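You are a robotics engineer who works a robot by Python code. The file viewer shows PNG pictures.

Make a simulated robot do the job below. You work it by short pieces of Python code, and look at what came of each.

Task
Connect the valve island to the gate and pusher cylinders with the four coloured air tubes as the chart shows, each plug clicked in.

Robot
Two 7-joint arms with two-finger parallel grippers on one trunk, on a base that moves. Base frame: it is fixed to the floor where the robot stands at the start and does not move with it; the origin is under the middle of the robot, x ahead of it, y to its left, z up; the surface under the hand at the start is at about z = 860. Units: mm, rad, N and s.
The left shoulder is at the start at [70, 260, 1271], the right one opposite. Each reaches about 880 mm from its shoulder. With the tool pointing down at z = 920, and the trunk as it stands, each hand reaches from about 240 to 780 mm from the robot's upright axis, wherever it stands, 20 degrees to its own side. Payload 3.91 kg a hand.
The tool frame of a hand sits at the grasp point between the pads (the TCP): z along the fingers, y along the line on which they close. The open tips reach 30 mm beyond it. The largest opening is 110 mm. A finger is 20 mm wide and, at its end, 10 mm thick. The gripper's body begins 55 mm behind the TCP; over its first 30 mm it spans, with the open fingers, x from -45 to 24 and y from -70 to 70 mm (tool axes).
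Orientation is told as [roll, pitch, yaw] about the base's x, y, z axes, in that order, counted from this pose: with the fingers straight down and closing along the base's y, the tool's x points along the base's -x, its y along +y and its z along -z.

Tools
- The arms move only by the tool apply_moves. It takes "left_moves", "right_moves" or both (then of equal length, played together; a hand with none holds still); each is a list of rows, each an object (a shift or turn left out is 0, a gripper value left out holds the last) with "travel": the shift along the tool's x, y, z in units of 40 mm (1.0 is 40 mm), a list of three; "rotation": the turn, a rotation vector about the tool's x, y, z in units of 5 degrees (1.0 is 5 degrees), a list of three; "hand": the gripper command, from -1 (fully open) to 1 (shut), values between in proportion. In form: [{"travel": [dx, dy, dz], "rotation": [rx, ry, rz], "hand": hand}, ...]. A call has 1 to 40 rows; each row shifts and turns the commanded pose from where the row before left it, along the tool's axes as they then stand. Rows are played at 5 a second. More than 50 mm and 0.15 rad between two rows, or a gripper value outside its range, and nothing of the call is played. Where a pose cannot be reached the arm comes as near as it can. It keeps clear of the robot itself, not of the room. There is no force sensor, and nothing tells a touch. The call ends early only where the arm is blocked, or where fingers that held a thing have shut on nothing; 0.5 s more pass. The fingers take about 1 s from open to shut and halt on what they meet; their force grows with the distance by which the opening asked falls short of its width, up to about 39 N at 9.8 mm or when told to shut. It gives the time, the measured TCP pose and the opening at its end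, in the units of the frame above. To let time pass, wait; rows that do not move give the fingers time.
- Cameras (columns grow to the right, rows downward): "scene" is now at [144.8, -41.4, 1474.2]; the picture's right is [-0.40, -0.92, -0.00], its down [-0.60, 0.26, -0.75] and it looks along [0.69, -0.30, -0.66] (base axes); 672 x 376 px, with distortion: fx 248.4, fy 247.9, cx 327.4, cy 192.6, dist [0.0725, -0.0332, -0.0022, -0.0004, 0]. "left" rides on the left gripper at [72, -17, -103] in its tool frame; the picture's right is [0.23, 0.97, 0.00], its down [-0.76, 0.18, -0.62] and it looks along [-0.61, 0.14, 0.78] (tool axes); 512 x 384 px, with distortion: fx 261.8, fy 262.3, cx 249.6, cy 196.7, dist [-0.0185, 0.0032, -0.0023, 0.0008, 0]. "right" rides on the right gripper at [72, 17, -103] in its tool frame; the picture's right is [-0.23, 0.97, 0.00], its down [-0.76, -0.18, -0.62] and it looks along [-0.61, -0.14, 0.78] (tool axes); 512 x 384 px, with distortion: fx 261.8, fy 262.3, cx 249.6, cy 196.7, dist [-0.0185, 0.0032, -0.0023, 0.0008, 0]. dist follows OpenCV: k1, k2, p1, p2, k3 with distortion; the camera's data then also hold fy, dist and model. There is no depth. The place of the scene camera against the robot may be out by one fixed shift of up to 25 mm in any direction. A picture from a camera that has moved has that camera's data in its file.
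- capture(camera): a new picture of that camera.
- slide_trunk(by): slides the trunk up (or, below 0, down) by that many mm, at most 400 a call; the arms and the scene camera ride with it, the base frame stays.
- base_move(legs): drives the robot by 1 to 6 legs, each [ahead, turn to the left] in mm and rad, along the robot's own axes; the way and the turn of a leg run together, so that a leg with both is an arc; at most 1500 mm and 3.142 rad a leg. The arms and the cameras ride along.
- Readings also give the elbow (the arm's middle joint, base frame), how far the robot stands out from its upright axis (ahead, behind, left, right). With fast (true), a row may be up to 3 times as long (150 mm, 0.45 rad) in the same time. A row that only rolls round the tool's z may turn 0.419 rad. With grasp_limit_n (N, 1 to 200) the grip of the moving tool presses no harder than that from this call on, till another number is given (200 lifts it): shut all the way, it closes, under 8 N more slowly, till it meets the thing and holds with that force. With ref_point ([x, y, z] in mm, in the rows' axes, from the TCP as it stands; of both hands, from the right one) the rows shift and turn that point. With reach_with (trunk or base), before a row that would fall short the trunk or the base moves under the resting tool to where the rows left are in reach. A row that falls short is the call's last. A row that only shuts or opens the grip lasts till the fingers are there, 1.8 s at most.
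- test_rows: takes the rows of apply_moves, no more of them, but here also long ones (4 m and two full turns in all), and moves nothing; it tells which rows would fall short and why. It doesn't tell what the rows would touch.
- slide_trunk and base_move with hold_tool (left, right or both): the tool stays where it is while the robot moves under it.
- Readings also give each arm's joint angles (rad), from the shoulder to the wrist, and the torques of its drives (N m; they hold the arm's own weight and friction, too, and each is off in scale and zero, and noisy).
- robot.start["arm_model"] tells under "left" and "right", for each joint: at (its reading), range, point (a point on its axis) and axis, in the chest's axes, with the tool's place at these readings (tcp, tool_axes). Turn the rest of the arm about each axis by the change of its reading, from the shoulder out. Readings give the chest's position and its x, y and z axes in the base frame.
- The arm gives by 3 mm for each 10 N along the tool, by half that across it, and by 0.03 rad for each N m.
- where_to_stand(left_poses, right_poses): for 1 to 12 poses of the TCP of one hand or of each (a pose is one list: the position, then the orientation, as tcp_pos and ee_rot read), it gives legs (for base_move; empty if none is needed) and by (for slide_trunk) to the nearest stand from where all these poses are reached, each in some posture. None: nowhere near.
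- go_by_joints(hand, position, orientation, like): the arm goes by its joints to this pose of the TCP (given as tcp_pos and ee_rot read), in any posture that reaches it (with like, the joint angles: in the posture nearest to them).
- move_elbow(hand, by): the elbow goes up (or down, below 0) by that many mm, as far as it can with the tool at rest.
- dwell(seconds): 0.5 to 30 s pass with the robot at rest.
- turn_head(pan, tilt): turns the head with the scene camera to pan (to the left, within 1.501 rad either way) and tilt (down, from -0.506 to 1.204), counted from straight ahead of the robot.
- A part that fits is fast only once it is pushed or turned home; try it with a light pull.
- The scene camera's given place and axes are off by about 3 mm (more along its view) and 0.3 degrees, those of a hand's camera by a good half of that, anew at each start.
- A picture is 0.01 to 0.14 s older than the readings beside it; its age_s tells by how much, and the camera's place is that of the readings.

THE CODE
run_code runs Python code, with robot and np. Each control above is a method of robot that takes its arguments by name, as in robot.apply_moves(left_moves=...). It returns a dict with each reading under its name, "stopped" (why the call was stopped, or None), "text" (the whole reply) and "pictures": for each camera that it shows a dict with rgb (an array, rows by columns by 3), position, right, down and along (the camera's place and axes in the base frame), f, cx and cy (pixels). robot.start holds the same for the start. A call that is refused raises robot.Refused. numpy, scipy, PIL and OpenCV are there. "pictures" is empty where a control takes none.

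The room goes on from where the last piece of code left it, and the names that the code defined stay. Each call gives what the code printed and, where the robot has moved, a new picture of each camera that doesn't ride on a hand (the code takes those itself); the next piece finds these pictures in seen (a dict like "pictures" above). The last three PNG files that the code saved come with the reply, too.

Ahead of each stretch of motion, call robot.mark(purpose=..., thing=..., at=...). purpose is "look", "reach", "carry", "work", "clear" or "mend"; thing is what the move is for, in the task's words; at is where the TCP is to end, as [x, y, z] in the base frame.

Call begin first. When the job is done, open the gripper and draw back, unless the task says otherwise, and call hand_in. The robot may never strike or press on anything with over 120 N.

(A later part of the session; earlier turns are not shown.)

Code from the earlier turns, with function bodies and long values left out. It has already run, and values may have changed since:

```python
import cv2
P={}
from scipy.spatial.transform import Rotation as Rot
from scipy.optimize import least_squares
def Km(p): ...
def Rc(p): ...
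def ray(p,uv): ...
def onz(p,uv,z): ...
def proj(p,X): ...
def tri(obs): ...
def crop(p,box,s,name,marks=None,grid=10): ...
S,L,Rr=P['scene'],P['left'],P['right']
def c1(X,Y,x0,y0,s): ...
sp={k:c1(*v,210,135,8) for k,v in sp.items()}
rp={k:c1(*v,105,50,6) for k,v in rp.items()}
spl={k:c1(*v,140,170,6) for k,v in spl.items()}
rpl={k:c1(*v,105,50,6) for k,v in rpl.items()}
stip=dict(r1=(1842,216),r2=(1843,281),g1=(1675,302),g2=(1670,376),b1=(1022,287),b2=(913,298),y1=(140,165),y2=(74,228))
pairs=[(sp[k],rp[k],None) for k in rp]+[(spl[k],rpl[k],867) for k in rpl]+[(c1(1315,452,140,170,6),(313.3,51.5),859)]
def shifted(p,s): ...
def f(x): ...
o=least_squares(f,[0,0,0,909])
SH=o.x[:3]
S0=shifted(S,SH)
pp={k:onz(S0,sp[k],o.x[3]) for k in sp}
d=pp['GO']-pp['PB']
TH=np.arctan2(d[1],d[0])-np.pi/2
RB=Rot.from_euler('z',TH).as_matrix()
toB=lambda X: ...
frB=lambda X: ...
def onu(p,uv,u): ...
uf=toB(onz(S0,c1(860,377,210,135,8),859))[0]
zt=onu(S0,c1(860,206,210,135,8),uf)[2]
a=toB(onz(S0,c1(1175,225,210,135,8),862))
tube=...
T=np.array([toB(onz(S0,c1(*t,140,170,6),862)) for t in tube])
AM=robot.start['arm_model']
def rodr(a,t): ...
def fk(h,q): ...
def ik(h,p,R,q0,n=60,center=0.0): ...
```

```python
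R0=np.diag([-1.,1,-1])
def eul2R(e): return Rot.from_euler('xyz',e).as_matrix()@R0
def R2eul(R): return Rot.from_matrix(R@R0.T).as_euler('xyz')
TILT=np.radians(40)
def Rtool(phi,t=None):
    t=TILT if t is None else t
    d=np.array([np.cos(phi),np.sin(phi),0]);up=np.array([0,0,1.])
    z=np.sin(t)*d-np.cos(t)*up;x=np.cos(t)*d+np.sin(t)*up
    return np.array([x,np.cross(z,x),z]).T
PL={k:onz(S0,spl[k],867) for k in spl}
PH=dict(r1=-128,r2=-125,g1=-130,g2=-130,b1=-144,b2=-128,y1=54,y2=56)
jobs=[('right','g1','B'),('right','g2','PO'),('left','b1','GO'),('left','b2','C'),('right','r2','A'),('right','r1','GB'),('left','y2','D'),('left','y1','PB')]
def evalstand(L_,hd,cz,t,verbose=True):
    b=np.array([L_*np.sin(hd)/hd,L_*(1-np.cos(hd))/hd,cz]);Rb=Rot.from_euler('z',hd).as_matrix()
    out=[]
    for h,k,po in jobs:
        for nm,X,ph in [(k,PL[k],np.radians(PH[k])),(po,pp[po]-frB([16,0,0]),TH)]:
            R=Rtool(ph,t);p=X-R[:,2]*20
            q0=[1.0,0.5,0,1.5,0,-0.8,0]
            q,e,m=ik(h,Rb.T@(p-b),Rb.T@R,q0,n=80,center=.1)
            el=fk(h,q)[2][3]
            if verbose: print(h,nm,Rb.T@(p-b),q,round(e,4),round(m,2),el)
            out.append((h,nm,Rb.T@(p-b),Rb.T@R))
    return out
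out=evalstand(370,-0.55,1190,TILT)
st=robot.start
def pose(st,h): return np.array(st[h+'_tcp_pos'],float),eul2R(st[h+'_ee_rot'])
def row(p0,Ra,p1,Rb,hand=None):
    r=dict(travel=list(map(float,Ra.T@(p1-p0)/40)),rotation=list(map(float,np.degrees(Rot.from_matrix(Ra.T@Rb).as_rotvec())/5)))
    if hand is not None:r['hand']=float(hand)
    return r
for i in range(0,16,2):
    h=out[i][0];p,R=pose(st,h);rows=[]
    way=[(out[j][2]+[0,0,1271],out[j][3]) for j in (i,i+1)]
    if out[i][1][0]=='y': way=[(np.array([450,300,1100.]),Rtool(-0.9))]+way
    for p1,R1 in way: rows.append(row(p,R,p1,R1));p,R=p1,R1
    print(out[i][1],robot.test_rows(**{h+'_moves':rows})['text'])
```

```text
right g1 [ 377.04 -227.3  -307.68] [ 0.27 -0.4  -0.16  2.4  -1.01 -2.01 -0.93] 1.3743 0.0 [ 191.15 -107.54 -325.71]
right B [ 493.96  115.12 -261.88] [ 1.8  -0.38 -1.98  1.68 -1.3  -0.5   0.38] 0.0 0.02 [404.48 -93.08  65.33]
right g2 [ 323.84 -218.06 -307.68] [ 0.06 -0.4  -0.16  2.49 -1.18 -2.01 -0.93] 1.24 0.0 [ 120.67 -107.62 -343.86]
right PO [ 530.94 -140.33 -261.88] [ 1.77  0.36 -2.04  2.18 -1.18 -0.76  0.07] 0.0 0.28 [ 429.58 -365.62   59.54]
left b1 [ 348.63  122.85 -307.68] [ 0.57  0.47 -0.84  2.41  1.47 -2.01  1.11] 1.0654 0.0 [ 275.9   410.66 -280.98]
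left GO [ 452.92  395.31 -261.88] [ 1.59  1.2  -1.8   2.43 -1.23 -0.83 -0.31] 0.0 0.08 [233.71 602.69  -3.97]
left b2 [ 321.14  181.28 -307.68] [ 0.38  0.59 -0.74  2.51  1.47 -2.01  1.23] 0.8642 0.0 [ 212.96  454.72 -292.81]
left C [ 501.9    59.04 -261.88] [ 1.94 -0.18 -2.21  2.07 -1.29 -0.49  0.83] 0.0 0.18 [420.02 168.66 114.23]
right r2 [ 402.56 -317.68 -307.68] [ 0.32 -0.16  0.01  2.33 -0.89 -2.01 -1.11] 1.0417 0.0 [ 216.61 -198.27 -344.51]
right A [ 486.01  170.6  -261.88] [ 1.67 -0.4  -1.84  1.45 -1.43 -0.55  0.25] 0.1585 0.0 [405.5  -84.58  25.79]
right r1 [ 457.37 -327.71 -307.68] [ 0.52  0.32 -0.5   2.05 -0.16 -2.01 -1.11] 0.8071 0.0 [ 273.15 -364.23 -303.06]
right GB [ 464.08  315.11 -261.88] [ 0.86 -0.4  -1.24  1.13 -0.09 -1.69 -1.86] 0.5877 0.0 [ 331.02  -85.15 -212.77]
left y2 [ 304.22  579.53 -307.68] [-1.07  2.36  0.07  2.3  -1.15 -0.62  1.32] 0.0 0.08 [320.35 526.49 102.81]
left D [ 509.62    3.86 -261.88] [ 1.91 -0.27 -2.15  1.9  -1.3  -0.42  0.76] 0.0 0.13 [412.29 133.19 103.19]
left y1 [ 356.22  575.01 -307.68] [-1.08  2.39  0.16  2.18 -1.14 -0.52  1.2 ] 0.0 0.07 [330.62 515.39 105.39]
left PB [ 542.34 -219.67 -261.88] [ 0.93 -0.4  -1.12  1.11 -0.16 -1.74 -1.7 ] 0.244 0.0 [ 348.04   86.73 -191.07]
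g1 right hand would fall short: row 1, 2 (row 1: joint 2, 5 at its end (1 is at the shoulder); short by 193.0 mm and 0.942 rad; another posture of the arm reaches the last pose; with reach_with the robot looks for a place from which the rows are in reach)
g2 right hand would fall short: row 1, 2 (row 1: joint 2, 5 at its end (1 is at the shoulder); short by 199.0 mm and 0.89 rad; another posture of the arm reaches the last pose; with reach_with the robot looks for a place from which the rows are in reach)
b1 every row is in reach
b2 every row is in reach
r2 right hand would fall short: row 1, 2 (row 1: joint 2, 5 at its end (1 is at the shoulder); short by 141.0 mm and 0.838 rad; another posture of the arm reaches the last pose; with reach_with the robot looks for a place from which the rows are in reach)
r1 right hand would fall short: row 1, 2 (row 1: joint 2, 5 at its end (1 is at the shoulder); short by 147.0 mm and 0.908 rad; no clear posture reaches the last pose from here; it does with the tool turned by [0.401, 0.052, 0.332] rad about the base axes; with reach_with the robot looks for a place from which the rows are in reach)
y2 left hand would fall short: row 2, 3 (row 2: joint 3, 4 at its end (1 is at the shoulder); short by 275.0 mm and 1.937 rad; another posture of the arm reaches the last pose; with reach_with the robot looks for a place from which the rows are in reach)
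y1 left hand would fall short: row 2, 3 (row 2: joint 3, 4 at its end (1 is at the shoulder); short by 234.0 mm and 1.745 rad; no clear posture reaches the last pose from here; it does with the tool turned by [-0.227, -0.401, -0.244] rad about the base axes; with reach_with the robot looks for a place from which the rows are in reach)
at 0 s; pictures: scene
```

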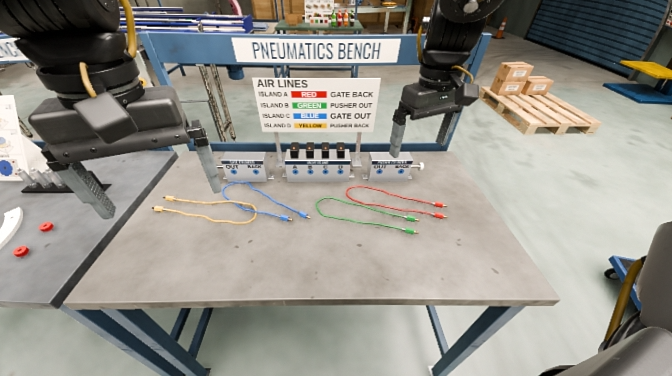

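```python
def Ry_(a):
    c,s=np.cos(a),np.sin(a);z=0*c;return np.moveaxis(np.array([[c,z,s],[z,z+1,z],[-s,z,c]]),(0,1),(-2,-1))
def Rx_(a):
    c,s=np.cos(a),np.sin(a);z=0*c;return np.moveaxis(np.array([[z+1,z,z],[z,c,-s],[z,s,c]]),(0,1),(-2,-1))
def Rz_(a):
    c,s=np.cos(a),np.sin(a);z=0*c;return np.moveaxis(np.array([[c,-s,z],[s,c,z],[z,z,z+1]]),(0,1),(-2,-1))
RG=np.array(AM['left']['range'])
wrap=lambda a:(a+np.pi)%(2*np.pi)-np.pi
def allik(h,p,R,n7=120):
    g=1 if h=='left' else -1
    Sh=np.array([69.8,260.2*g,0]);W=p-R[:,2]*190
    q7=np.linspace(-3,3,n7);R6=R@R0.T@Rz_(-g*q7)
    s=np.einsum('nji,j->ni',R6,Sh-W)
    def F(s,q6):
        c,sn=np.cos(q6),np.sin(q6)
        x=c*s[...,0]-sn*s[...,2];z=sn*s[...,0]+c*s[...,2]-77.5;y=s[...,1]+0*x
        rho=np.hypot(y,z)*np.sign(z)
        return np.hypot(x-31,rho-232.1)-379.5,x,y,z,rho
    g6=np.linspace(-2.0,2.0,60);f=F(s[:,None],g6[None])[0]
    i,j=np.nonzero(f[:,:-1]*f[:,1:]<0)
    if len(i)==0:return np.zeros((0,7)),np.zeros(0),np.zeros((0,3))
    q6=g6[j]+(g6[1]-g6[0])*f[i,j]/(f[i,j]-f[i,j+1])
    ff,x,y,z,rho=F(s[i],q6)
    a5=np.arctan(y/z);q4=wrap(np.arctan2(x-31,rho-232.1)-np.arctan2(-31,378.2))
    R3=R6[i]@Ry_(q6)@Rx_(-a5)@Ry_(q4)
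    a2=np.arcsin(-R3[:,1,2]);a1=np.arctan2(R3[:,0,2],R3[:,2,2]);a3=np.arctan2(R3[:,1,0],R3[:,1,1])
    el=Sh+R3@np.array([31,0,-378.2])
    Q=np.r_[np.c_[-a1,g*a2,g*a3,q4,g*a5,q6,q7[i]],np.c_[wrap(-a1+np.pi),wrap(np.pi-g*a2),wrap(g*a3+np.pi),q4,g*a5,q6,q7[i]]]
    el=np.r_[el,el];m=np.minimum(Q-RG[:,0],RG[:,1]-Q).min(1);ok=(m>0)&(np.abs(np.r_[ff,ff])<3)
    return Q[ok],m[ok],el[ok]
for h in AM:
    p,R,_,_=fk(h,np.array(AM[h]['at'])*.9);Q,m,el=allik(h,p,R);print(len(Q),max(np.linalg.norm(fk(h,q)[0]-p) for q in Q))
def Rts(phi,t,s):
    R=Rtool(phi,t);return R if s>0 else R@np.diag([-1.,-1,1])
def marg(h,X,ph,t,s,stand):
    b=np.r_[frB([stand[0],stand[1],0])[:2],stand[3]];Rb=Rz_(TH+stand[2])
    R=Rts(ph,t,s);p=X-R[:,2]*20
    Q,m,el=allik(h,Rb.T@(p-b),Rb.T@R)
    ok=el[:,2]+stand[3]>1020
    return Q[ok],m[ok],el[ok]
def jobm(h,k,po,t,s,stand):
    a=marg(h,PL[k],np.radians(PH[k]),t,s,stand);b=marg(h,pp[po]-frB([16,0,0]),TH,t,s,stand)
    if s>0: return (a[1].max(initial=0),b[1].max(initial=0))
    g=1 if h=='left' else -1
    sg=-g if k[0]=='y' else g
    return (a[1][a[0][:,6]*sg>-1].max(initial=0),b[1][b[0][:,6]*sg>0].max(initial=0))
for stand in [(360,50,-.15,1190),(360,50,-.15,1270),(250,50,0,1190),(250,50,0,1270),(250,100,.4,1190),(250,100,-.6,1190)]:
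    print(stand)
    for s in (1,-1):
        for t in (0,15,25,40):
            print(' ',s,t,' '.join('%s:%.2f/%.2f'%(k,*jobm(h,k,po,np.radians(t),s,stand)) for h,k,po in jobs))
```

```text
14 0.31748124957111284
15 0.28185889143814274
(360, 50, -0.15, 1190)
  1 0 g1:0.00/0.04 g2:0.00/0.40 b1:0.00/0.20 b2:0.02/0.42 r2:0.00/0.00 r1:0.23/0.00 y2:0.52/0.34 y1:0.56/0.00
  1 15 g1:0.00/0.10 g2:0.05/0.44 b1:0.00/0.18 b2:0.02/0.38 r2:0.00/0.00 r1:0.17/0.00 y2:0.35/0.32 y1:0.47/0.00
  1 25 g1:0.00/0.10 g2:0.13/0.36 b1:0.00/0.22 b2:0.04/0.35 r2:0.07/0.00 r1:0.08/0.00 y2:0.28/0.27 y1:0.39/0.00
  1 40 g1:0.14/0.05 g2:0.00/0.29 b1:0.29/0.10 b2:0.12/0.21 r2:0.00/0.03 r1:0.06/0.00 y2:0.19/0.09 y1:0.26/0.00
  -1 0 g1:0.00/0.00 g2:0.00/0.00 b1:0.00/0.27 b2:0.03/0.00 r2:0.24/0.00 r1:0.33/0.00 y2:0.47/0.17 y1:0.46/0.00
  -1 15 g1:0.00/0.00 g2:0.06/0.00 b1:0.00/0.20 b2:0.02/0.00 r2:0.23/0.00 r1:0.23/0.00 y2:0.36/0.25 y1:0.48/0.00
  -1 25 g1:0.22/0.05 g2:0.12/0.00 b1:0.22/0.00 b2:0.04/0.00 r2:0.00/0.00 r1:0.19/0.00 y2:0.28/0.26 y1:0.38/0.00
  -1 40 g1:0.04/0.04 g2:0.09/0.00 b1:0.30/0.10 b2:0.11/0.00 r2:0.00/0.00 r1:0.09/0.00 y2:0.17/0.12 y1:0.22/0.00
(360, 50, -0.15, 1270)
  1 0 g1:0.30/0.02 g2:0.13/0.42 b1:0.24/0.26 b2:0.00/0.39 r2:0.32/0.00 r1:0.32/0.00 y2:0.53/0.33 y1:0.46/0.00
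  1 15 g1:0.16/0.11 g2:0.02/0.42 b1:0.32/0.26 b2:0.16/0.35 r2:0.27/0.00 r1:0.26/0.00 y2:0.46/0.31 y1:0.49/0.00
  1 25 g1:0.05/0.11 g2:0.07/0.42 b1:0.36/0.33 b2:0.00/0.32 r2:0.14/0.01 r1:0.12/0.00 y2:0.41/0.25 y1:0.38/0.00
  1 40 g1:0.12/0.15 g2:0.10/0.46 b1:0.46/0.24 b2:0.28/0.15 r2:0.08/0.09 r1:0.05/0.00 y2:0.23/0.15 y1:0.25/0.00
  -1 0 g1:0.24/0.00 g2:0.13/0.00 b1:0.31/0.35 b2:0.00/0.00 r2:0.35/0.00 r1:0.35/0.00 y2:0.45/0.15 y1:0.41/0.00
  -1 15 g1:0.05/0.02 g2:0.00/0.00 b1:0.26/0.30 b2:0.13/0.00 r2:0.13/0.00 r1:0.25/0.00 y2:0.46/0.21 y1:0.49/0.00
  -1 25 g1:0.17/0.09 g2:0.00/0.00 b1:0.36/0.24 b2:0.18/0.00 r2:0.12/0.00 r1:0.15/0.00 y2:0.41/0.24 y1:0.37/0.00
  -1 40 g1:0.07/0.05 g2:0.14/0.00 b1:0.45/0.23 b2:0.28/0.16 r2:0.00/0.01 r1:0.00/0.00 y2:0.28/0.11 y1:0.25/0.00
(250, 50, 0, 1190)
  1 0 g1:0.25/0.03 g2:0.23/0.34 b1:0.39/0.33 b2:0.37/0.08 r2:0.26/0.00 r1:0.29/0.00 y2:0.44/0.00 y1:0.42/0.00
  1 15 g1:0.24/0.20 g2:0.00/0.39 b1:0.51/0.41 b2:0.53/0.26 r2:0.23/0.00 r1:0.21/0.00 y2:0.35/0.10 y1:0.34/0.00
  1 25 g1:0.19/0.25 g2:0.06/0.43 b1:0.59/0.43 b2:0.53/0.30 r2:0.15/0.10 r1:0.10/0.00 y2:0.29/0.16 y1:0.26/0.00
  1 40 g1:0.07/0.25 g2:0.02/0.45 b1:0.61/0.57 b2:0.61/0.29 r2:0.05/0.14 r1:0.03/0.00 y2:0.17/0.18 y1:0.16/0.00
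  -1 0 g1:0.36/0.00 g2:0.00/0.04 b1:0.44/0.30 b2:0.44/0.08 r2:0.32/0.00 r1:0.34/0.00 y2:0.44/0.00 y1:0.41/0.00
  -1 15 g1:0.20/0.00 g2:0.16/0.00 b1:0.47/0.42 b2:0.48/0.18 r2:0.13/0.00 r1:0.21/0.00 y2:0.37/0.01 y1:0.36/0.00
  -1 25 g1:0.15/0.05 g2:0.21/0.00 b1:0.54/0.46 b2:0.54/0.10 r2:0.10/0.00 r1:0.11/0.00 y2:0.27/0.00 y1:0.27/0.00
  -1 40 g1:0.08/0.10 g2:0.07/0.00 b1:0.64/0.54 b2:0.62/0.00 r2:0.02/0.00 r1:0.00/0.00 y2:0.15/0.05 y1:0.15/0.00
(250, 50, 0, 1270)
  1 0 g1:0.32/0.05 g2:0.29/0.37 b1:0.41/0.36 b2:0.39/0.09 r2:0.33/0.00 r1:0.42/0.00 y2:0.44/0.00 y1:0.42/0.00
  1 15 g1:0.29/0.19 g2:0.27/0.48 b1:0.52/0.46 b2:0.51/0.25 r2:0.28/0.03 r1:0.26/0.00 y2:0.37/0.09 y1:0.37/0.00
  1 25 g1:0.16/0.25 g2:0.08/0.48 b1:0.56/0.54 b2:0.58/0.30 r2:0.14/0.11 r1:0.21/0.00 y2:0.28/0.18 y1:0.29/0.00
  1 40 g1:0.03/0.35 g2:0.07/0.59 b1:0.51/0.71 b2:0.66/0.39 r2:0.01/0.24 r1:0.06/0.00 y2:0.16/0.29 y1:0.20/0.00
  -1 0 g1:0.39/0.00 g2:0.15/0.06 b1:0.44/0.35 b2:0.43/0.09 r2:0.35/0.00 r1:0.37/0.00 y2:0.42/0.00 y1:0.40/0.00
  -1 15 g1:0.22/0.07 g2:0.16/0.00 b1:0.54/0.47 b2:0.48/0.25 r2:0.20/0.00 r1:0.29/0.00 y2:0.36/0.00 y1:0.36/0.00
  -1 25 g1:0.21/0.13 g2:0.20/0.00 b1:0.57/0.53 b2:0.58/0.20 r2:0.20/0.00 r1:0.16/0.00 y2:0.27/0.04 y1:0.29/0.00
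  -1 40 g1:0.07/0.05 g2:0.02/0.00 b1:0.64/0.72 b2:0.75/0.39 r2:0.04/0.00 r1:0.08/0.00 y2:0.16/0.01 y1:0.20/0.00
(250, 100, 0.4, 1190)
  1 0 g1:0.17/0.35 g2:0.01/0.40 b1:0.00/0.09 b2:0.09/0.00 r2:0.39/0.35 r1:0.59/0.26 y2:0.33/0.00 y1:0.28/0.00
  1 15 g1:0.17/0.35 g2:0.01/0.35 b1:0.02/0.29 b2:0.25/0.00 r2:0.32/0.32 r1:0.53/0.33 y2:0.32/0.00 y1:0.29/0.00
  1 25 g1:0.00/0.27 g2:0.04/0.37 b1:0.07/0.43 b2:0.34/0.00 r2:0.31/0.31 r1:0.51/0.32 y2:0.23/0.00 y1:0.27/0.00
  1 40 g1:0.13/0.14 g2:0.00/0.26 b1:0.12/0.59 b2:0.44/0.00 r2:0.29/0.21 r1:0.39/0.25 y2:0.16/0.00 y1:0.18/0.00
  -1 0 g1:0.17/0.02 g2:0.01/0.15 b1:0.00/0.10 b2:0.08/0.00 r2:0.39/0.00 r1:0.58/0.00 y2:0.20/0.00 y1:0.24/0.00
  -1 15 g1:0.00/0.05 g2:0.01/0.00 b1:0.02/0.29 b2:0.25/0.00 r2:0.32/0.10 r1:0.53/0.10 y2:0.30/0.00 y1:0.19/0.00
  -1 25 g1:0.00/0.15 g2:0.04/0.00 b1:0.07/0.43 b2:0.34/0.00 r2:0.31/0.20 r1:0.49/0.18 y2:0.26/0.00 y1:0.25/0.00
  -1 40 g1:0.05/0.23 g2:0.09/0.00 b1:0.12/0.58 b2:0.44/0.00 r2:0.31/0.21 r1:0.37/0.24 y2:0.17/0.00 y1:0.20/0.00
(250, 100, -0.6, 1190)
  1 0 g1:0.36/0.00 g2:0.42/0.00 b1:0.00/0.53 b2:0.03/0.35 r2:0.38/0.00 r1:0.24/0.00 y2:0.60/0.32 y1:0.64/0.18
  1 15 g1:0.17/0.00 g2:0.23/0.00 b1:0.18/0.40 b2:0.04/0.33 r2:0.25/0.00 r1:0.19/0.00 y2:0.45/0.31 y1:0.57/0.20
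  1 25 g1:0.03/0.00 g2:0.09/0.07 b1:0.00/0.28 b2:0.08/0.25 r2:0.15/0.00 r1:0.16/0.00 y2:0.37/0.27 y1:0.48/0.22
  1 40 g1:0.00/0.00 g2:0.00/0.31 b1:0.30/0.16 b2:0.16/0.10 r2:0.00/0.00 r1:0.15/0.00 y2:0.29/0.21 y1:0.41/0.28
  -1 0 g1:0.35/0.00 g2:0.39/0.00 b1:0.00/0.35 b2:0.03/0.00 r2:0.36/0.00 r1:0.14/0.00 y2:0.61/0.05 y1:0.65/0.00
  -1 15 g1:0.16/0.00 g2:0.21/0.00 b1:0.00/0.30 b2:0.05/0.00 r2:0.26/0.00 r1:0.14/0.00 y2:0.45/0.20 y1:0.56/0.00
  -1 25 g1:0.03/0.00 g2:0.08/0.00 b1:0.00/0.25 b2:0.08/0.00 r2:0.14/0.00 r1:0.12/0.00 y2:0.36/0.30 y1:0.48/0.07
  -1 40 g1:0.00/0.00 g2:0.00/0.00 b1:0.32/0.16 b2:0.16/0.00 r2:0.00/0.00 r1:0.00/0.00 y2:0.29/0.15 y1:0.41/0.10
at 0 s; pictures: none, as the robot has not moved
```

```python
def ways(k,po,t):
    R=Rtool(np.radians(PH[k]),t);p=PL[k]-R[:,2]*20
    R2=Rtool(TH,t);p2=pp[po]-frB([16,0,0])-R2[:,2]*20
    up=np.array([0,0,1.])
    return [(p+up*90,R),(p,R),(p+up*90,R),(p2-frB([110,0,-20]),R2),(p2,R2),(p2-frB([40,0,-80]),R2)]
def testplan(h,js,t,stand,pre=[]):
    b=np.r_[frB([stand[0],stand[1],0])[:2],stand[3]-1271];Rb=Rz_(TH+stand[2])
    p,R=pose(st,h);rows=[]
    W=pre+[(Rb.T@(a-b),Rb.T@c) for k,po in js for a,c in ways(k,po,t)]
    for p1,R1 in W: rows.append(row(p,R,p1,R1));p,R=p1,R1
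    return robot.test_rows(**{h+'_moves':rows})['text']
import time
t0=time.time()
for stand in [(220,95,.405,1271),(190,82,.405,1271),(230,88,.3,1271)]:
    for t in (20,30):
        print(stand,t)
        for h,js in [('right',[('g1','B'),('g2','PO')]),('right',[('r2','A'),('r1','GB')]),('left',[('b1','GO')])]:
            print('   ',js,testplan(h,js,np.radians(t),stand)[:170])
for stand in [(220,95,-.6,1271),(220,95,-.75,1271)]:
    for t in (20,30):
        print(stand,t)
        for h,js in [('left',[('b2','C'),('y2','D')]),('left',[('b2','C'),('y1','PB')]),('left',[('g1','B'),('g2','PO')])]:
            print('   ',js,testplan(h,js,np.radians(t),stand)[:170])
print(time.time()-t0)
```

```text
(220, 95, 0.405, 1271) 20
    [('g1', 'B'), ('g2', 'PO')] right hand would fall short: row 4, 5, 6, 7, 8 (row 4: joint 1, 2 at its end (1 is at the shoulder); short by 183.0 mm and 0.995 rad; another posture of the arm reaches t
    [('r2', 'A'), ('r1', 'GB')] right hand would fall short: row 4, 5, 6, 7, 10, 11, 12 (row 4: joint 1, 2 at its end (1 is at the shoulder); short by 232.0 mm and 0.838 rad; another posture of the arm 
    [('b1', 'GO')] left hand would fall short: row 1, 2, 3 (row 1: joint 2 at its end (1 is at the shoulder); short by 10.0 mm and 0.017 rad; another posture of the arm reaches the last pos
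(220, 95, 0.405, 1271) 30
    [('g1', 'B'), ('g2', 'PO')] right hand would fall short: row 2, 4, 5, 6, 7, 8 (row 2: joint 1, 2 at its end (1 is at the shoulder); short by 34.0 mm and 0.0 rad; another posture of the arm reaches t
    [('r2', 'A'), ('r1', 'GB')] right hand would fall short: row 2, 4, 5, 6, 7, 8, 10, 11, 12 (row 2: joint 1 at its end (1 is at the shoulder); short by 10.0 mm and 0.0 rad; another posture of the arm 
    [('b1', 'GO')] left hand would fall short: row 2 (row 2: joint 2 at its end (1 is at the shoulder); short by 55.0 mm and 0.0 rad; another posture of the arm reaches the last pose; with 
(190, 82, 0.405, 1271) 20
    [('g1', 'B'), ('g2', 'PO')] right hand would fall short: row 2, 4, 5, 6, 7, 8 (row 2: joint 1, 2 at its end (1 is at the shoulder); short by 4.0 mm and 0.0 rad; another posture of the arm reaches th
    [('r2', 'A'), ('r1', 'GB')] right hand would fall short: row 4, 5, 6, 7, 10, 11, 12 (row 4: joint 1, 2 at its end (1 is at the shoulder); short by 237.0 mm and 0.855 rad; another posture of the arm 
    [('b1', 'GO')] left hand would fall short: row 1, 2, 3 (row 1: joint 2 at its end (1 is at the shoulder); short by 37.0 mm and 0.07 rad; another posture of the arm reaches the last pose
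(190, 82, 0.405, 1271) 30
    [('g1', 'B'), ('g2', 'PO')] right hand would fall short: row 2, 4, 5, 6, 7, 8 (row 2: joint 1, 2 at its end (1 is at the shoulder); short by 39.0 mm and 0.0 rad; another posture of the arm reaches t
    [('r2', 'A'), ('r1', 'GB')] right hand would fall short: row 2, 4, 5, 6, 7, 8, 10, 11, 12 (row 2: joint 1 at its end (1 is at the shoulder); short by 16.0 mm and 0.0 rad; another posture of the arm 
    [('b1', 'GO')] left hand would fall short: row 1, 2, 3 (row 1: joint 2 at its end (1 is at the shoulder); short by 17.0 mm and 0.035 rad; another posture of the arm reaches the last pos
(230, 88, 0.3, 1271) 20
    [('g1', 'B'), ('g2', 'PO')] right hand would fall short: row 2, 4, 5, 6, 7, 8 (row 2: joint 1, 2 at its end (1 is at the shoulder); short by 20.0 mm and 0.0 rad; another posture of the arm reaches t
    [('r2', 'A'), ('r1', 'GB')] right hand would fall short: row 4, 5, 6, 7, 10, 11, 12 (row 4: joint 1, 2 at its end (1 is at the shoulder); short by 290.0 mm and 1.065 rad; another posture of the arm 
    [('b1', 'GO')] every row is in reach
(230, 88, 0.3, 1271) 30
    [('g1', 'B'), ('g2', 'PO')] right hand would fall short: row 2, 3, 4, 5, 6, 7, 8, 9, 10 (row 2: joint 1, 2 at its end (1 is at the shoulder); short by 63.0 mm and 0.0 rad; another posture of the arm
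    [('r2', 'A'), ('r1', 'GB')] right hand would fall short: row 2, 4, 5, 6, 7, 8, 10, 11, 12 (row 2: joint 1, 2 at its end (1 is at the shoulder); short by 26.0 mm and 0.0 rad; another posture of the a
    [('b1', 'GO')] every row is in reach
(220, 95, -0.6, 1271) 20
    [('b2', 'C'), ('y2', 'D')] left hand would fall short: row 7, 8, 9, 10 (row 7: joint 3, 5 at its end (1 is at the shoulder); short by 239.0 mm and 0.593 rad; another posture of the arm reaches the 
    [('b2', 'C'), ('y1', 'PB')] left hand would fall short: row 7, 8, 9, 10, 11 (row 7: joint 3, 5 at its end (1 is at the shoulder); short by 206.0 mm and 0.506 rad; another posture of the arm reaches 
    [('g1', 'B'), ('g2', 'PO')] every row is in reach
(220, 95, -0.6, 1271) 30
    [('b2', 'C'), ('y2', 'D')] left hand would fall short: row 7, 8, 9, 10 (row 7: joint 3, 5 at its end (1 is at the shoulder); short by 272.0 mm and 0.681 rad; another posture of the arm reaches the 
    [('b2', 'C'), ('y1', 'PB')] left hand would fall short: row 7, 8, 9, 10 (row 7: joint 3, 5 at its end (1 is at the shoulder); short by 233.0 mm and 0.576 rad; another posture of the arm reaches the 
    [('g1', 'B'), ('g2', 'PO')] every row is in reach
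(220, 95, -0.75, 1271) 20
    [('b2', 'C'), ('y2', 'D')] left hand would fall short: row 1, 2, 7, 8, 9, 10 (row 1: joint 3, 4 at its end (1 is at the shoulder); short by 164.0 mm and 0.733 rad; another posture of the arm reache
    [('b2', 'C'), ('y1', 'PB')] left hand would fall short: row 1, 2, 7, 8, 9, 10 (row 1: joint 3, 4 at its end (1 is at the shoulder); short by 164.0 mm and 0.733 rad; another posture of the arm reache
    [('g1', 'B'), ('g2', 'PO')] every row is in reach
(220, 95, -0.75, 1271) 30
    [('b2', 'C'), ('y2', 'D')] left hand would fall short: row 1, 4, 7, 8, 9, 10 (row 1: joint 3, 4 at its end (1 is at the shoulder); short by 124.0 mm and 0.559 rad; another posture of the arm reache
    [('b2', 'C'), ('y1', 'PB')] left hand would fall short: row 1, 4, 7, 8, 9, 10 (row 1: joint 3, 4 at its end (1 is at the shoulder); short by 124.0 mm and 0.559 rad; another posture of the arm reache
    [('g1', 'B'), ('g2', 'PO')] every row is in reach
10.285471200942993
at 0 s; pictures: scene
```

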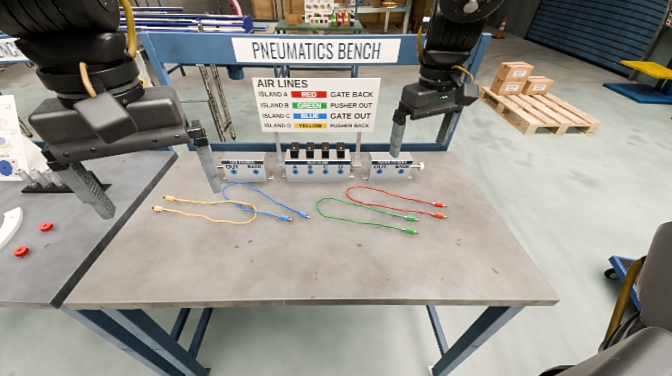

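```python
def allik(h,p,R,n7=150,n6=200):
    g=1 if h=='left' else -1
    Sh=np.array([69.8,260.2*g,0]);W=p-R[:,2]*190
    s0=(R@R0.T).T@(Sh-W)
    def F(q7,q6):
        c7,s7=np.cos(g*q7),np.sin(g*q7);sx=c7*s0[0]-s7*s0[1];sy=s7*s0[0]+c7*s0[1]
        c,sn=np.cos(q6),np.sin(q6)
        x=c*sx+sn*s0[2];z=-sn*sx+c*s0[2]-77.5;y=sy+0*x
        rho=np.hypot(y,z)*np.sign(z)
        return np.hypot(x-31,rho-232.1)-379.5,x,y,z,rho
    g7=np.linspace(-3,3,n7);g6=np.linspace(-2,2,n6);f=F(g7[:,None],g6[None])[0]
    i,j=np.nonzero(f[:,:-1]*f[:,1:]<0);q6=g6[j]+(g6[1]-g6[0])*f[i,j]/(f[i,j]-f[i,j+1]);q7=g7[i]
    i,j=np.nonzero(f[:-1]*f[1:]<0);q7=np.r_[q7,g7[i]+(g7[1]-g7[0])*f[i,j]/(f[i,j]-f[i+1,j])];q6=np.r_[q6,g6[j]]
    if len(q6)==0:return np.zeros((0,7)),np.zeros(0),np.zeros((0,3))
    ff,x,y,z,rho=F(q7,q6)
    a5=np.arctan(y/z);q4=wrap(np.arctan2(x-31,rho-232.1)-np.arctan2(-31,378.2))
    R3=R@R0.T@Rz_(-g*q7)@Ry_(q6)@Rx_(a5)@Ry_(q4)
    a2=np.arcsin(-R3[:,1,2]);a1=np.arctan2(R3[:,0,2],R3[:,2,2]);a3=np.arctan2(R3[:,1,0],R3[:,1,1])
    el=Sh+R3@np.array([31,0,-378.2])
    Q=np.r_[np.c_[-a1,g*a2,g*a3,q4,-g*a5,q6,q7],np.c_[wrap(-a1+np.pi),wrap(np.pi-g*a2),wrap(g*a3+np.pi),q4,-g*a5,q6,q7]]
    el=np.r_[el,el];m=np.minimum(Q-RG[:,0],RG[:,1]-Q).min(1);ok=(m>0)&(np.abs(np.r_[ff,ff])<3)
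    return Q[ok],m[ok],el[ok]
for h in AM:
    for sc in (.9,.5):
        p,R,_,_=fk(h,np.array(AM[h]['at'])*sc);Q,m,el=allik(h,p,R);print(len(Q),max(np.linalg.norm(fk(h,q)[0]-p) for q in Q))
```

```text
16 750.8929670190255
44 1280.6423327087084
11 683.3734011591765
113 998.6958261629387
at 0 s; pictures: none, as the robot has not moved
```

```python
def allik(h,p,R,n7=200,n6=140):
    g=1 if h=='left' else -1
    Sh=np.array([69.8,260.2*g,0]);W=p-R[:,2]*190
    s0=(R@R0.T).T@(Sh-W)
    def F(q7,q6):
        c7,s7=np.cos(g*q7),np.sin(g*q7);sx=c7*s0[0]-s7*s0[1];sy=s7*s0[0]+c7*s0[1]
        c,sn=np.cos(q6),np.sin(q6)
        x=c*sx-sn*s0[2];z=sn*sx+c*s0[2]-77.5;y=sy+0*x
        rho=np.hypot(y,z)*np.sign(z)
        return np.hypot(x-31,rho-232.1)-379.5,x,y,z,rho
    g7=np.linspace(-3,3,n7);g6=np.linspace(-2,2,n6);f=F(g7[:,None],g6[None])[0]
    i,j=np.nonzero(f[:,:-1]*f[:,1:]<0);q6=g6[j]+(g6[1]-g6[0])*f[i,j]/(f[i,j]-f[i,j+1]);q7=g7[i]
    i,j=np.nonzero(f[:-1]*f[1:]<0);q7=np.r_[q7,g7[i]+(g7[1]-g7[0])*f[i,j]/(f[i,j]-f[i+1,j])];q6=np.r_[q6,g6[j]]
    if len(q6)==0:return np.zeros((0,7)),np.zeros(0),np.zeros((0,3))
    ff,x,y,z,rho=F(q7,q6)
    a5=np.arctan(y/z);q4=wrap(np.arctan2(x-31,rho-232.1)-np.arctan2(-31,378.2))
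    R3=R@R0.T@Rz_(-g*q7)@Ry_(q6)@Rx_(-a5)@Ry_(q4)
    a2=np.arcsin(-R3[:,1,2]);a1=np.arctan2(R3[:,0,2],R3[:,2,2]);a3=np.arctan2(R3[:,1,0],R3[:,1,1])
    el=Sh+R3@np.array([31,0,-378.2])
    Q=np.r_[np.c_[-a1,g*a2,g*a3,q4,g*a5,q6,q7],np.c_[wrap(-a1+np.pi),wrap(np.pi-g*a2),wrap(g*a3+np.pi),q4,g*a5,q6,q7]]
    el=np.r_[el,el];m=np.minimum(Q-RG[:,0],RG[:,1]-Q).min(1);ok=(m>0)&(np.abs(np.r_[ff,ff])<3)
    return Q[ok],m[ok],el[ok]
for h in AM:
    p,R,_,_=fk(h,np.array(AM[h]['at'])*.5);Q,m,el=allik(h,p,R);print(len(Q),max(np.linalg.norm(fk(h,q)[0]-p) for q in Q))
def interp(W,dp=30,da=.12):
    out=[W[0]]
    for (p0,Ra),(p1,Rb) in zip(W[:-1],W[1:]):
        rv=Rot.from_matrix(Ra.T@Rb).as_rotvec();n=int(max(1,np.ceil(np.linalg.norm(p1-p0)/dp),np.ceil(np.linalg.norm(rv)/da)))
        out+=[(p0+(p1-p0)*i/n,Ra@Rot.from_rotvec(rv*i/n).as_matrix()) for i in range(1,n+1)]
    return out
def dpath(h,W,stand,step=.3):
    b=np.r_[frB([stand[0],stand[1],0])[:2],stand[3]];Rb=Rz_(TH+stand[2])
    Ls=[];
    for p,R in interp(W):
        Q,m,el=allik(h,Rb.T@(p-b),Rb.T@R);ok=el[:,2]+stand[3]>1040;Q,m,el=Q[ok],m[ok],el[ok]
        if len(Q)==0:return 0,None,None
        if Ls:
            D=np.abs(Q[:,None]-Ls[-1][0][None]).max(2);V=np.where(D<step,Ls[-1][1][None],-1)
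            bk=(V-1e-4*D).argmax(1);m=np.minimum(m,V[np.arange(len(Q)),bk])
            if m.max()<=0:return 0,None,None
        else: bk=None
        Ls.append((Q,m,bk,el))
    i=Ls[-1][1].argmax();best=Ls[-1][1][i];qs=[];es=[]
    for Q,m,bk,el in Ls[::-1]:
        qs.append(Q[i]);es.append(el[i])
        if bk is not None:i=bk[i]
    return best,np.array(qs[::-1]),np.array(es[::-1])
t0=time.time()
allj=jobs+[('left','g1','B'),('left','g2','PO'),('right','b2','C')]
for stand in [(150,65,.405,1271),(220,95,.405,1271),(220,95,.405,1400),(200,60,.15,1271),(220,50,0,1271),(220,50,-.3,1271),(220,95,-.6,1271),(200,20,-.6,1271),(200,20,.6,1271)]:
    print(stand)
    for t in (15,30):
        print('  ',t,' '.join('%s%s:%.2f'%(h[0].upper(),k,dpath(h,ways(k,po,np.radians(t))[1:5],stand)[0]) for h,k,po in allj))
print(time.time()-t0)
```

```text
157 0.29239631560110196
281 0.15931279440920074
(150, 65, 0.405, 1271)
   15 Rg1:0.11 Rg2:0.16 Lb1:0.00 Lb2:0.00 Rr2:0.04 Rr1:0.00 Ly2:0.00 Ly1:0.00 Lg1:0.00 Lg2:0.00 Rb2:0.27
   30 Rg1:0.02 Rg2:0.00 Lb1:0.00 Lb2:0.00 Rr2:0.01 Rr1:0.02 Ly2:0.00 Ly1:0.00 Lg1:0.00 Lg2:0.00 Rb2:0.00
(220, 95, 0.405, 1271)
   15 Rg1:0.00 Rg2:0.05 Lb1:0.00 Lb2:0.00 Rr2:0.00 Rr1:0.00 Ly2:0.00 Ly1:0.00 Lg1:0.00 Lg2:0.00 Rb2:0.26
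   30 Rg1:0.00 Rg2:0.06 Lb1:0.00 Lb2:0.00 Rr2:0.00 Rr1:0.00 Ly2:0.00 Ly1:0.00 Lg1:0.00 Lg2:0.00 Rb2:0.11
(220, 95, 0.405, 1400)
   15 Rg1:0.25 Rg2:0.21 Lb1:0.00 Lb2:0.00 Rr2:0.26 Rr1:0.20 Ly2:0.00 Ly1:0.00 Lg1:0.00 Lg2:0.00 Rb2:0.29
   30 Rg1:0.10 Rg2:0.06 Lb1:0.00 Lb2:0.00 Rr2:0.09 Rr1:0.14 Ly2:0.00 Ly1:0.00 Lg1:0.00 Lg2:0.00 Rb2:0.07
(200, 60, 0.15, 1271)
   15 Rg1:0.20 Rg2:0.14 Lb1:0.36 Lb2:0.00 Rr2:0.17 Rr1:0.00 Ly2:0.00 Ly1:0.00 Lg1:0.00 Lg2:0.00 Rb2:0.00
   30 Rg1:0.10 Rg2:0.06 Lb1:0.42 Lb2:0.08 Rr2:0.09 Rr1:0.00 Ly2:0.00 Ly1:0.00 Lg1:0.00 Lg2:0.00 Rb2:0.00
(220, 50, 0, 1271)
   15 Rg1:0.10 Rg2:0.20 Lb1:0.44 Lb2:0.20 Rr2:0.00 Rr1:0.00 Ly2:0.00 Ly1:0.00 Lg1:0.00 Lg2:0.00 Rb2:0.00
   30 Rg1:0.13 Rg2:0.13 Lb1:0.47 Lb2:0.27 Rr2:0.12 Rr1:0.00 Ly2:0.17 Ly1:0.00 Lg1:0.00 Lg2:0.00 Rb2:0.00
(220, 50, -0.3, 1271)
   15 Rg1:0.00 Rg2:0.24 Lb1:0.21 Lb2:0.33 Rr2:0.00 Rr1:0.00 Ly2:0.03 Ly1:0.00 Lg1:0.12 Lg2:0.00 Rb2:0.00
   30 Rg1:0.00 Rg2:0.16 Lb1:0.00 Lb2:0.26 Rr2:0.00 Rr1:0.00 Ly2:0.00 Ly1:0.00 Lg1:0.22 Lg2:0.12 Rb2:0.00
(220, 95, -0.6, 1271)
   15 Rg1:0.00 Rg2:0.00 Lb1:0.00 Lb2:0.00 Rr2:0.00 Rr1:0.00 Ly2:0.00 Ly1:0.00 Lg1:0.21 Lg2:0.36 Rb2:0.00
   30 Rg1:0.00 Rg2:0.00 Lb1:0.00 Lb2:0.00 Rr2:0.00 Rr1:0.00 Ly2:0.00 Ly1:0.00 Lg1:0.00 Lg2:0.28 Rb2:0.00
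(200, 20, -0.6, 1271)
   15 Rg1:0.00 Rg2:0.00 Lb1:0.17 Lb2:0.00 Rr2:0.00 Rr1:0.00 Ly2:0.00 Ly1:0.00 Lg1:0.14 Lg2:0.35 Rb2:0.00
   30 Rg1:0.00 Rg2:0.00 Lb1:0.00 Lb2:0.00 Rr2:0.00 Rr1:0.00 Ly2:0.00 Ly1:0.00 Lg1:0.00 Lg2:0.27 Rb2:0.00
(200, 20, 0.6, 1271)
   15 Rg1:0.00 Rg2:0.00 Lb1:0.00 Lb2:0.00 Rr2:0.00 Rr1:0.00 Ly2:0.00 Ly1:0.00 Lg1:0.00 Lg2:0.00 Rb2:0.26
   30 Rg1:0.00 Rg2:0.01 Lb1:0.00 Lb2:0.00 Rr2:0.00 Rr1:0.00 Ly2:0.00 Ly1:0.00 Lg1:0.00 Lg2:0.00 Rb2:0.03
6.286407470703125
at 0 s; pictures: none, as the robot has not moved
```

```python
import itertools
t0=time.time();res={}
allj=jobs+[('left','g1','B'),('left','g2','PO'),('right','b2','C'),('right','b1','GO')]
for u,hd,cz,t in itertools.product((160,230,300),(.6,.4,.2,0,-.2,-.4,-.6),(1340,1410),(20,30)):
    stand=(u,u*.43,hd,cz)
    r=[dpath(h,ways(k,po,np.radians(t))[1:5],stand,.35)[0] for h,k,po in allj]
    res[stand+(t,)]=r
    print(u,hd,cz,t,' '.join('%s%s:%2d'%(h[0].upper(),k,100*x) if x>0 else '      ' for (h,k,po),x in zip(allj,r)))
print(time.time()-t0)
```

```text
Rr2:16                                    Rb2:20       
160 0.4 1340 30 Rg1: 9 Rg2: 6               Rr2: 8 Rr1:11                                          
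160 0.4 1410 20 Rg1:26 Rg2:21               Rr2:26                                                 
160 0.4 1410 30 Rg1:16 Rg2:13               Rr2:18                                                 
160 0.2 1340 20 Rg1:19 Rg2:19 Lb1: 6        Rr2:20                                                 
160 0.2 1340 30 Rg1:14 Rg2:11 Lb1: 6        Rr2:13                                                 
160 0.2 1410 20 Rg1:24 Rg2:23               Rr2:19                                                 
160 0.2 1410 30 Rg1:18 Rg2:16               Rr2:19                                                 
160 0 1340 20 Rg1: 6 Rg2:22 Lb1:42                                                               
160 0 1340 30 Rg1:14 Rg2:16 Lb1:39 Lb2:18 Rr2: 0                                                 
160 0 1410 20        Rg2:25 Lb1:33                                                               
160 0 1410 30        Rg2:17 Lb1:30                                                               
160 -0.2 1340 20        Rg2:23 Lb1:51 Lb2:38               Ly2:22                                   
160 -0.2 1340 30        Rg2:14 Lb1:46 Lb2:41               Ly2:21                                   
160 -0.2 1410 20               Lb1:43 Lb2:35                                                        
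160 -0.2 1410 30        Rg2:16 Lb1:40 Lb2:46               Ly2:28                                   
160 -0.4 1340 20               Lb1:53 Lb2:40               Ly2:22        Lg1:13                     
160 -0.4 1340 30               Lb1:48 Lb2:36               Ly2:15        Lg1:28 Lg2:21              
160 -0.4 1410 20               Lb1:48 Lb2:46               Ly2:34                                   
160 -0.4 1410 30               Lb1:45 Lb2:43               Ly2:28        Lg1: 9                     
160 -0.6 1340 20               Lb1:28 Lb2:36                             Lg1:34 Lg2:37              
160 -0.6 1340 30               Lb1:40 Lb2:29                             Lg1:29 Lg2:33              
160 -0.6 1410 20               Lb1:51 Lb2:44               Ly2:35        Lg1:44 Lg2:27              
160 -0.6 1410 30               Lb1:45 Lb2:38               Ly2:29        Lg1:43 Lg2:50              
230 0.6 1340 20                                                                       Rb2: 1 Rb1:24
230 0.6 1340 30        Rg2: 6                                                                Rb1:16
230 0.6 1410 20 Rg1:16 Rg2:26               Rr2: 2 Rr1: 2                             Rb2:21 Rb1:25
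230 0.6 1410 30 Rg1: 2                      Rr2: 2 Rr1: 8                             Rb2:10 Rb1:15
230 0.4 1340 20 Rg1: 1                      Rr2: 1 Rr1:12                             Rb2:23 Rb1: 9
230 0.4 1340 30 Rg1: 0                             Rr1: 7                             Rb2:11 Rb1: 2
230 0.4 1410 20 Rg1:17 Rg2:15               Rr2:21 Rr1:25                             Rb2:26       
230 0.4 1410 30 Rg1:10 Rg2: 3               Rr2: 9 Rr1:14                             Rb2: 7       
230 0.2 1340 20 Rg1:18 Rg2: 4 Lb1:22        Rr2:16 Rr1: 6                             Rb2: 7       
230 0.2 1340 30 Rg1: 9 Rg2: 6 Lb1:25        Rr2: 9 Rr1: 9                                          
230 0.2 1410 20 Rg1:23 Rg2:17 Lb1:11        Rr2:24                                                 
230 0.2 1410 30 Rg1:13 Rg2:10 Lb1:13        Rr2:15 Rr1: 4                                          
230 0 1340 20 Rg1:20 Rg2:19 Lb1:50 Lb2:14 Rr2:18                                                 
230 0 1340 30 Rg1:14 Rg2:11 Lb1:51 Lb2:19 Rr2:13        Ly2: 8                                   
230 0 1410 20 Rg1:27 Rg2:23 Lb1:45 Lb2: 9 Rr2:15                                                 
230 0 1410 30 Rg1:16 Rg2:14 Lb1:43 Lb2:20 Rr2:17                                                 
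230 -0.2 1340 20 Rg1: 4 Rg2:22 Lb1:44 Lb2:36               Ly2:20                                   
230 -0.2 1340 30 Rg1:15 Rg2:15 Lb1:37 Lb2:28 Rr2: 0        Ly2:13                                   
230 -0.2 1410 20        Rg2:24 Lb1:54 Lb2:37               Ly2:25                                   
230 -0.2 1410 30 Rg1:10 Rg2:16 Lb1:49 Lb2:35               Ly2:18                                   
230 -0.4 1340 20        Rg2:24 Lb1:28 Lb2:33               Ly2: 5        Lg1:11 Lg2:12              
230 -0.4 1340 30        Rg2:15 Lb1:21 Lb2:26                             Lg1:25 Lg2:21              
230 -0.4 1410 20        Rg2:14 Lb1:46 Lb2:39               Ly2:25                                   
230 -0.4 1410 30        Rg2:14 Lb1:43 Lb2:30               Ly2:17        Lg1:13 Lg2: 9              
230 -0.6 1340 20                                                         Lg1:27 Lg2:33              
230 -0.6 1340 30                                                         Lg1:12 Lg2:26              
230 -0.6 1410 20               Lb1:37 Lb2:33               Ly2:15        Lg1:36 Lg2:34              
230 -0.6 1410 30               Lb1:36 Lb2:24               Ly2:18        Lg1:23 Lg2:42              
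300 0.6 1340 20                                                                              Rb1:23
300 0.6 1340 30                                                                              Rb1:15
300 0.6 1410 20        Rg2: 3                      Rr1: 2                                    Rb1:23
300 0.6 1410 30                                                                              Rb1:16
300 0.4 1340 20        Rg2: 1 Lb1: 1                                                         Rb1:12
300 0.4 1340 30               Lb1: 4                                                         Rb1: 1
300 0.4 1410 20                             Rr2: 2 Rr1:16                             Rb2:15 Rb1:13
300 0.4 1410 30                             Rr2: 1 Rr1: 5                             Rb2: 3 Rb1: 2
300 0.2 1340 20               Lb1:29               Rr1:11                             Rb2:17       
300 0.2 1340 30               Lb1:34               Rr1: 4                             Rb2: 2       
300 0.2 1410 20 Rg1:14 Rg2: 2 Lb1:23        Rr2:15 Rr1:14                             Rb2:15       
300 0.2 1410 30 Rg1: 5        Lb1:26        Rr2: 4 Rr1:10                                          
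300 0 1340 20 Rg1:14        Lb1:38 Lb2:10 Rr2:15                                                 
300 0 1340 30 Rg1:10        Lb1:31 Lb2: 5 Rr2: 6                                                 
300 0 1410 20 Rg1:21 Rg2:18 Lb1:49 Lb2:14 Rr2:22                                                 
300 0 1410 30 Rg1:11 Rg2: 8 Lb1:49 Lb2:22 Rr2:11 Rr1: 1 Ly2: 5                                   
300 -0.2 1340 20 Rg1:22 Rg2:16        Lb2:23 Rr2: 9                                                 
300 -0.2 1340 30 Rg1:14 Rg2:10        Lb2:14 Rr2:10                                                 
300 -0.2 1410 20 Rg1:23 Rg2:20 Lb1:39 Lb2:25 Rr2:10        Ly2:17                                   
300 -0.2 1410 30 Rg1:15 Rg2:13 Lb1:36 Lb2:18 Rr2:15        Ly2: 6                                   
300 -0.4 1340 20        Rg2:23                                           Lg1: 5 Lg2: 2              
300 -0.4 1340 30 Rg1: 7 Rg2:15                                           Lg1:16 Lg2:16              
300 -0.4 1410 20        Rg2:24 Lb1:27 Lb2:31               Ly2: 9               Lg2: 4              
300 -0.4 1410 30 Rg1: 9 Rg2:15 Lb1:25 Lb2:20               Ly2: 5        Lg1:10 Lg2:10              
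300 -0.6 1340 20        Rg2:18        Lb2: 2                             Lg1:17 Lg2:21              
300 -0.6 1340 30        Rg2:11                                           Lg1: 5 Lg2:12              
300 -0.6 1410 20        Rg2:12                                           Lg1:22 Lg2:22              
300 -0.6 1410 30        Rg2:11                                           Lg1:22 Lg2:31              
32.860708713531494
at 0 s; pictures: none, as the robot has not moved
```

```python
t0=time.time();res={}
allj=[('g1','B'),('g2','PO'),('b1','GO'),('b2','C'),('r2','A'),('r1','GB'),('y2','D'),('y1','PB')]
for u,v,hd,cz,t in itertools.product((100,160,220),(-120,-50,20,90),(-.4,-.6,-.8,-1.0,-1.2),(1340,1410),(30,)):
    stand=(u,v,hd,cz)
    r=[dpath('left',ways(k,po,np.radians(t))[1:5],stand,.35)[0] for k,po in allj]
    res[stand+(t,)]=r
    if sum(x>.1 for x in r)>=5 or r[-1]>0: print(u,v,hd,cz,t,' '.join('%s:%2d'%(k,100*x) if x>0 else '     ' for (k,po),x in zip(allj,r)))
print(time.time()-t0)
```

```text
100 -120 -0.4 1340 30 g1:62 g2:43 b1:20 b2:30 r2:53       y2:39      
100 -120 -0.4 1410 30 g1:67 g2:52 b1:21 b2:33 r2:38                  
100 -120 -0.6 1340 30 g1:50 g2:39 b1:13 b2:18 r2:51 r1:59 y2:38      
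100 -120 -0.6 1410 30 g1:66 g2:48 b1:10 b2:27 r2:67 r1:40            
100 -120 -0.8 1340 30 g1:39 g2:33 b1: 9 b2:41 r2:40 r1:50 y2:41      
100 -120 -0.8 1410 30 g1:57 g2:47 b1: 9 b2:38 r2:53 r1:46            
100 -120 -1.0 1340 30 g1:35 g2:11 b1:21 b2:37 r2:23 r1:48            
100 -120 -1.0 1410 30 g1:43 g2:48 b1:23 b2:29 r2:41 r1:35            
100 -50 -0.4 1340 30 g1:52 g2:42 b1:30 b2:42 r2:24       y2:32      
100 -50 -0.4 1410 30 g1:47 g2:38 b1:30 b2:42             y2:49      
100 -50 -0.6 1340 30 g1:52 g2:38 b1:24 b2:32 r2:51 r1:31 y2: 8 y1:24
100 -50 -0.6 1410 30 g1:68 g2:47 b1:27 b2:39 r2:54       y2:49 y1:21
100 -50 -0.8 1340 30 g1:40 g2:34 b1:18 b2:37 r2:41 r1:46 y2:23 y1:17
100 -50 -0.8 1410 30 g1:57 g2:43 b1:19 b2:25 r2:57 r1:48 y2:55      
100 -50 -1.0 1340 30 g1:32 g2:30 b1:43 b2:33 r2:33 r1:43 y2:35 y1:11
100 -50 -1.0 1410 30 g1:48 g2:42 b1:15 b2:40 r2:46 r1:39 y2:21      
100 -50 -1.2 1340 30 g1:31 g2:11 b1: 7 b2:12 r2:21 r1:30 y2:25      
100 -50 -1.2 1410 30 g1:38 g2:46 b1:26       r2:38 r1:33            
100 20 -0.6 1340 30 g1:45 g2:38 b1:39 b2:41 r2:39                  
100 20 -0.6 1410 30 g1:61 g2:54 b1:39 b2:51             y2:40      
100 20 -0.8 1340 30 g1:44 g2:34 b1:21 b2:14 r2:42 r1:43 y2:13 y1: 9
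100 20 -0.8 1410 30 g1:60 g2:43 b1:21 b2:34 r2:59       y2:44 y1:30
100 20 -1.0 1340 30 g1:34 g2:30 b1:46 b2:19 r2:33 r1:39 y2:29 y1:10
100 20 -1.0 1410 30 g1:52 g2:39 b1:23 b2:18 r2:49 r1:42 y2:49 y1:32
100 20 -1.2 1340 30 g1:29 g2:17 b1:10 b2:30 r2:30 r1:39 y2:32 y1:23
100 20 -1.2 1410 30 g1:43 g2:43             r2:42 r1:36 y2:35      
100 90 -0.6 1340 30 g1:38 g2:31 b1:48 b2:38             y2:16      
100 90 -0.8 1340 30 g1:36 g2:36 b1:39 b2:31 r2:39       y2: 5 y1: 4
100 90 -0.8 1410 30 g1:54 g2:52 b1:39 b2:46             y2:35      
100 90 -1.0 1340 30 g1:36 g2:32 b1:45 b2:19 r2:29 r1:36 y2:19 y1: 7
100 90 -1.0 1410 30 g1:56 g2:41 b1:45 b2:29 r2:54       y2:40 y1:27
100 90 -1.2 1340 30 g1:31 g2:27 b1:33 b2:23 r2:30 r1:25 y2:21 y1:20
100 90 -1.2 1410 30 g1:47 g2:40 b1:10 b2:10 r2:43 r1:40 y2:46 y1:29
160 -120 -0.4 1340 30 g1:44 g2:35 b1:23 b2:33 r2:44 r1:46 y2:24 y1:21
160 -120 -0.4 1410 30 g1:60 g2:43 b1:22 b2:33 r2:54 r1:29 y2:51      
160 -120 -0.6 1340 30 g1:31 g2:28 b1:16 b2:13 r2:32 r1:39 y2:14 y1:14
160 -120 -0.6 1410 30 g1:48 g2:38 b1:16 b2:29 r2:49 r1:50 y2:50      
160 -120 -0.8 1410 30 g1:41 g2:34 b1:17 b2: 6 r2:41 r1:48 y2:36      
160 -50 -0.4 1340 30 g1:40 g2:36 b1:33 b2:39 r2:40 r1: 4 y2:21 y1:21
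160 -50 -0.4 1410 30 g1:60 g2:46 b1:31 b2:42 r2:25       y2:43 y1:24
160 -50 -0.6 1340 30 g1:33 g2:31 b1:18 b2:10 r2:32 r1:37       y1: 7
160 -50 -0.6 1410 30 g1:51 g2:37 b1:24 b2:36 r2:50 r1:46 y2:46 y1:28
160 -50 -0.8 1410 30 g1:41 g2:32 b1:24 b2:20 r2:41 r1:43 y2:42 y1:28
160 -50 -1.0 1340 30             b1:24             r1:13 y2:17 y1: 2
160 -50 -1.0 1410 30 g1:35 g2:29 b1: 8       r2:35 r1:34 y2:26 y1:30
160 -50 -1.2 1340 30                               r1:13 y2:15 y1:14
160 20 -0.4 1340 30 g1:38 g2:31 b1:44 b2:33 r2: 6       y2:16      
160 20 -0.4 1410 30 g1:35 g2:30 b1:40 b2:45             y2:34      
160 20 -0.6 1340 30 g1:31 g2:32 b1:42 b2:25 r2:35 r1:25 y2: 3 y1: 1
160 20 -0.6 1410 30 g1:50 g2:44 b1:39 b2:40 r2:37       y2:36 y1:23
160 20 -0.8 1410 30 g1:44 g2:34 b1:33 b2:31 r2:42 r1:44 y2:40 y1:22
160 20 -1.0 1340 30       g2:23 b1:45                         y1: 0
160 20 -1.0 1410 30 g1:36 g2:30 b1:14       r2:36 r1:38 y2:36 y1:23
160 20 -1.2 1340 30             b1: 0       r2: 5       y2:14 y1:10
160 20 -1.2 1410 30 g1:32 g2:29 b1:21       r2:33 r1:33 y2:18 y1:27
160 90 -0.6 1340 30 g1:29 g2:34 b1:37 b2:27 r2:15                  
160 90 -0.6 1410 30 g1:39 g2:42 b1:48 b2:36             y2:26      
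160 90 -0.8 1340 30 g1:20 g2:28 b1:33 b2: 0 r2:12 r1:24            
160 90 -0.8 1410 30 g1:38 g2:42 b1:41 b2:33 r2:46       y2:30 y1:16
160 90 -1.0 1410 30 g1:40 g2:33 b1:36 b2: 2 r2:38 r1:38 y2:35 y1:17
160 90 -1.2 1340 30       g2:21 b1: 5       r2: 8       y2: 3 y1: 9
160 90 -1.2 1410 30 g1:34 g2:30 b1:12       r2:33 r1:36 y2:34 y1:20
220 -120 -0.4 1340 30 g1:25 g2:27 b1:19       r2:25 r1:32       y1: 3
220 -120 -0.4 1410 30 g1:43 g2:30 b1:21 b2:31 r2:44 r1:47 y2:44 y1:29
220 -120 -0.6 1410 30 g1:33 g2:26 b1: 6 b2: 5 r2:33 r1:41 y2:21 y1:27
220 -120 -0.8 1410 30 g1:26 g2:16 b1: 7       r2:26 r1:34 y2:17 y1:26
220 -50 -0.4 1340 30 g1:25 g2:30 b1:36 b2:20 r2:27 r1:29       y1: 7
220 -50 -0.4 1410 30 g1:48 g2:33 b1:33 b2:36 r2:38 r1:15 y2:39 y1:22
220 -50 -0.6 1410 30 g1:35 g2:27 b1:18       r2:34 r1:38 y2:35 y1:20
220 -50 -0.8 1410 30 g1:26 g2:22 b1: 9       r2:26 r1:32 y2:14 y1:20
220 -50 -1.0 1410 30 g1:21 g2:10             r2:22 r1:29 y2:15 y1:21
220 20 -0.4 1340 30 g1:21 g2:24 b1:35 b2:26 r2:20       y2: 6 y1: 8
220 20 -0.4 1410 30 g1:37 g2:41 b1:42 b2:32 r2: 3       y2:29      
220 20 -0.6 1410 30 g1:29 g2:31 b1:40 b2: 9 r2:37 r1:27 y2:31 y1:14
220 20 -0.8 1410 30 g1:24 g2:24 b1:25       r2:28 r1:29 y2:27 y1:13
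220 20 -1.0 1410 30 g1: 8 g2:19 b1:13       r2:22 r1:26 y2:18 y1:15
220 20 -1.2 1410 30       g2:14             r2:19 r1:25 y2: 7 y1:18
220 90 -0.4 1410 30 g1:16 g2:11 b1:46 b2:32             y2:19      
220 90 -0.6 1410 30 g1:24 g2:43 b1:39 b2:25 r2: 1       y2:20      
220 90 -0.8 1410 30 g1:18 g2:30 b1:32       r2:19 r1:28 y2:23 y1: 8
220 90 -1.0 1410 30 g1: 5 g2:25 b1:20       r2: 6 r1:24 y2:23 y1: 9
220 90 -1.2 1410 30       g2:21 b1:12       r2:20 r1:23       y1:11
55.81031274795532
at 0 s; pictures: none, as the robot has not moved
```

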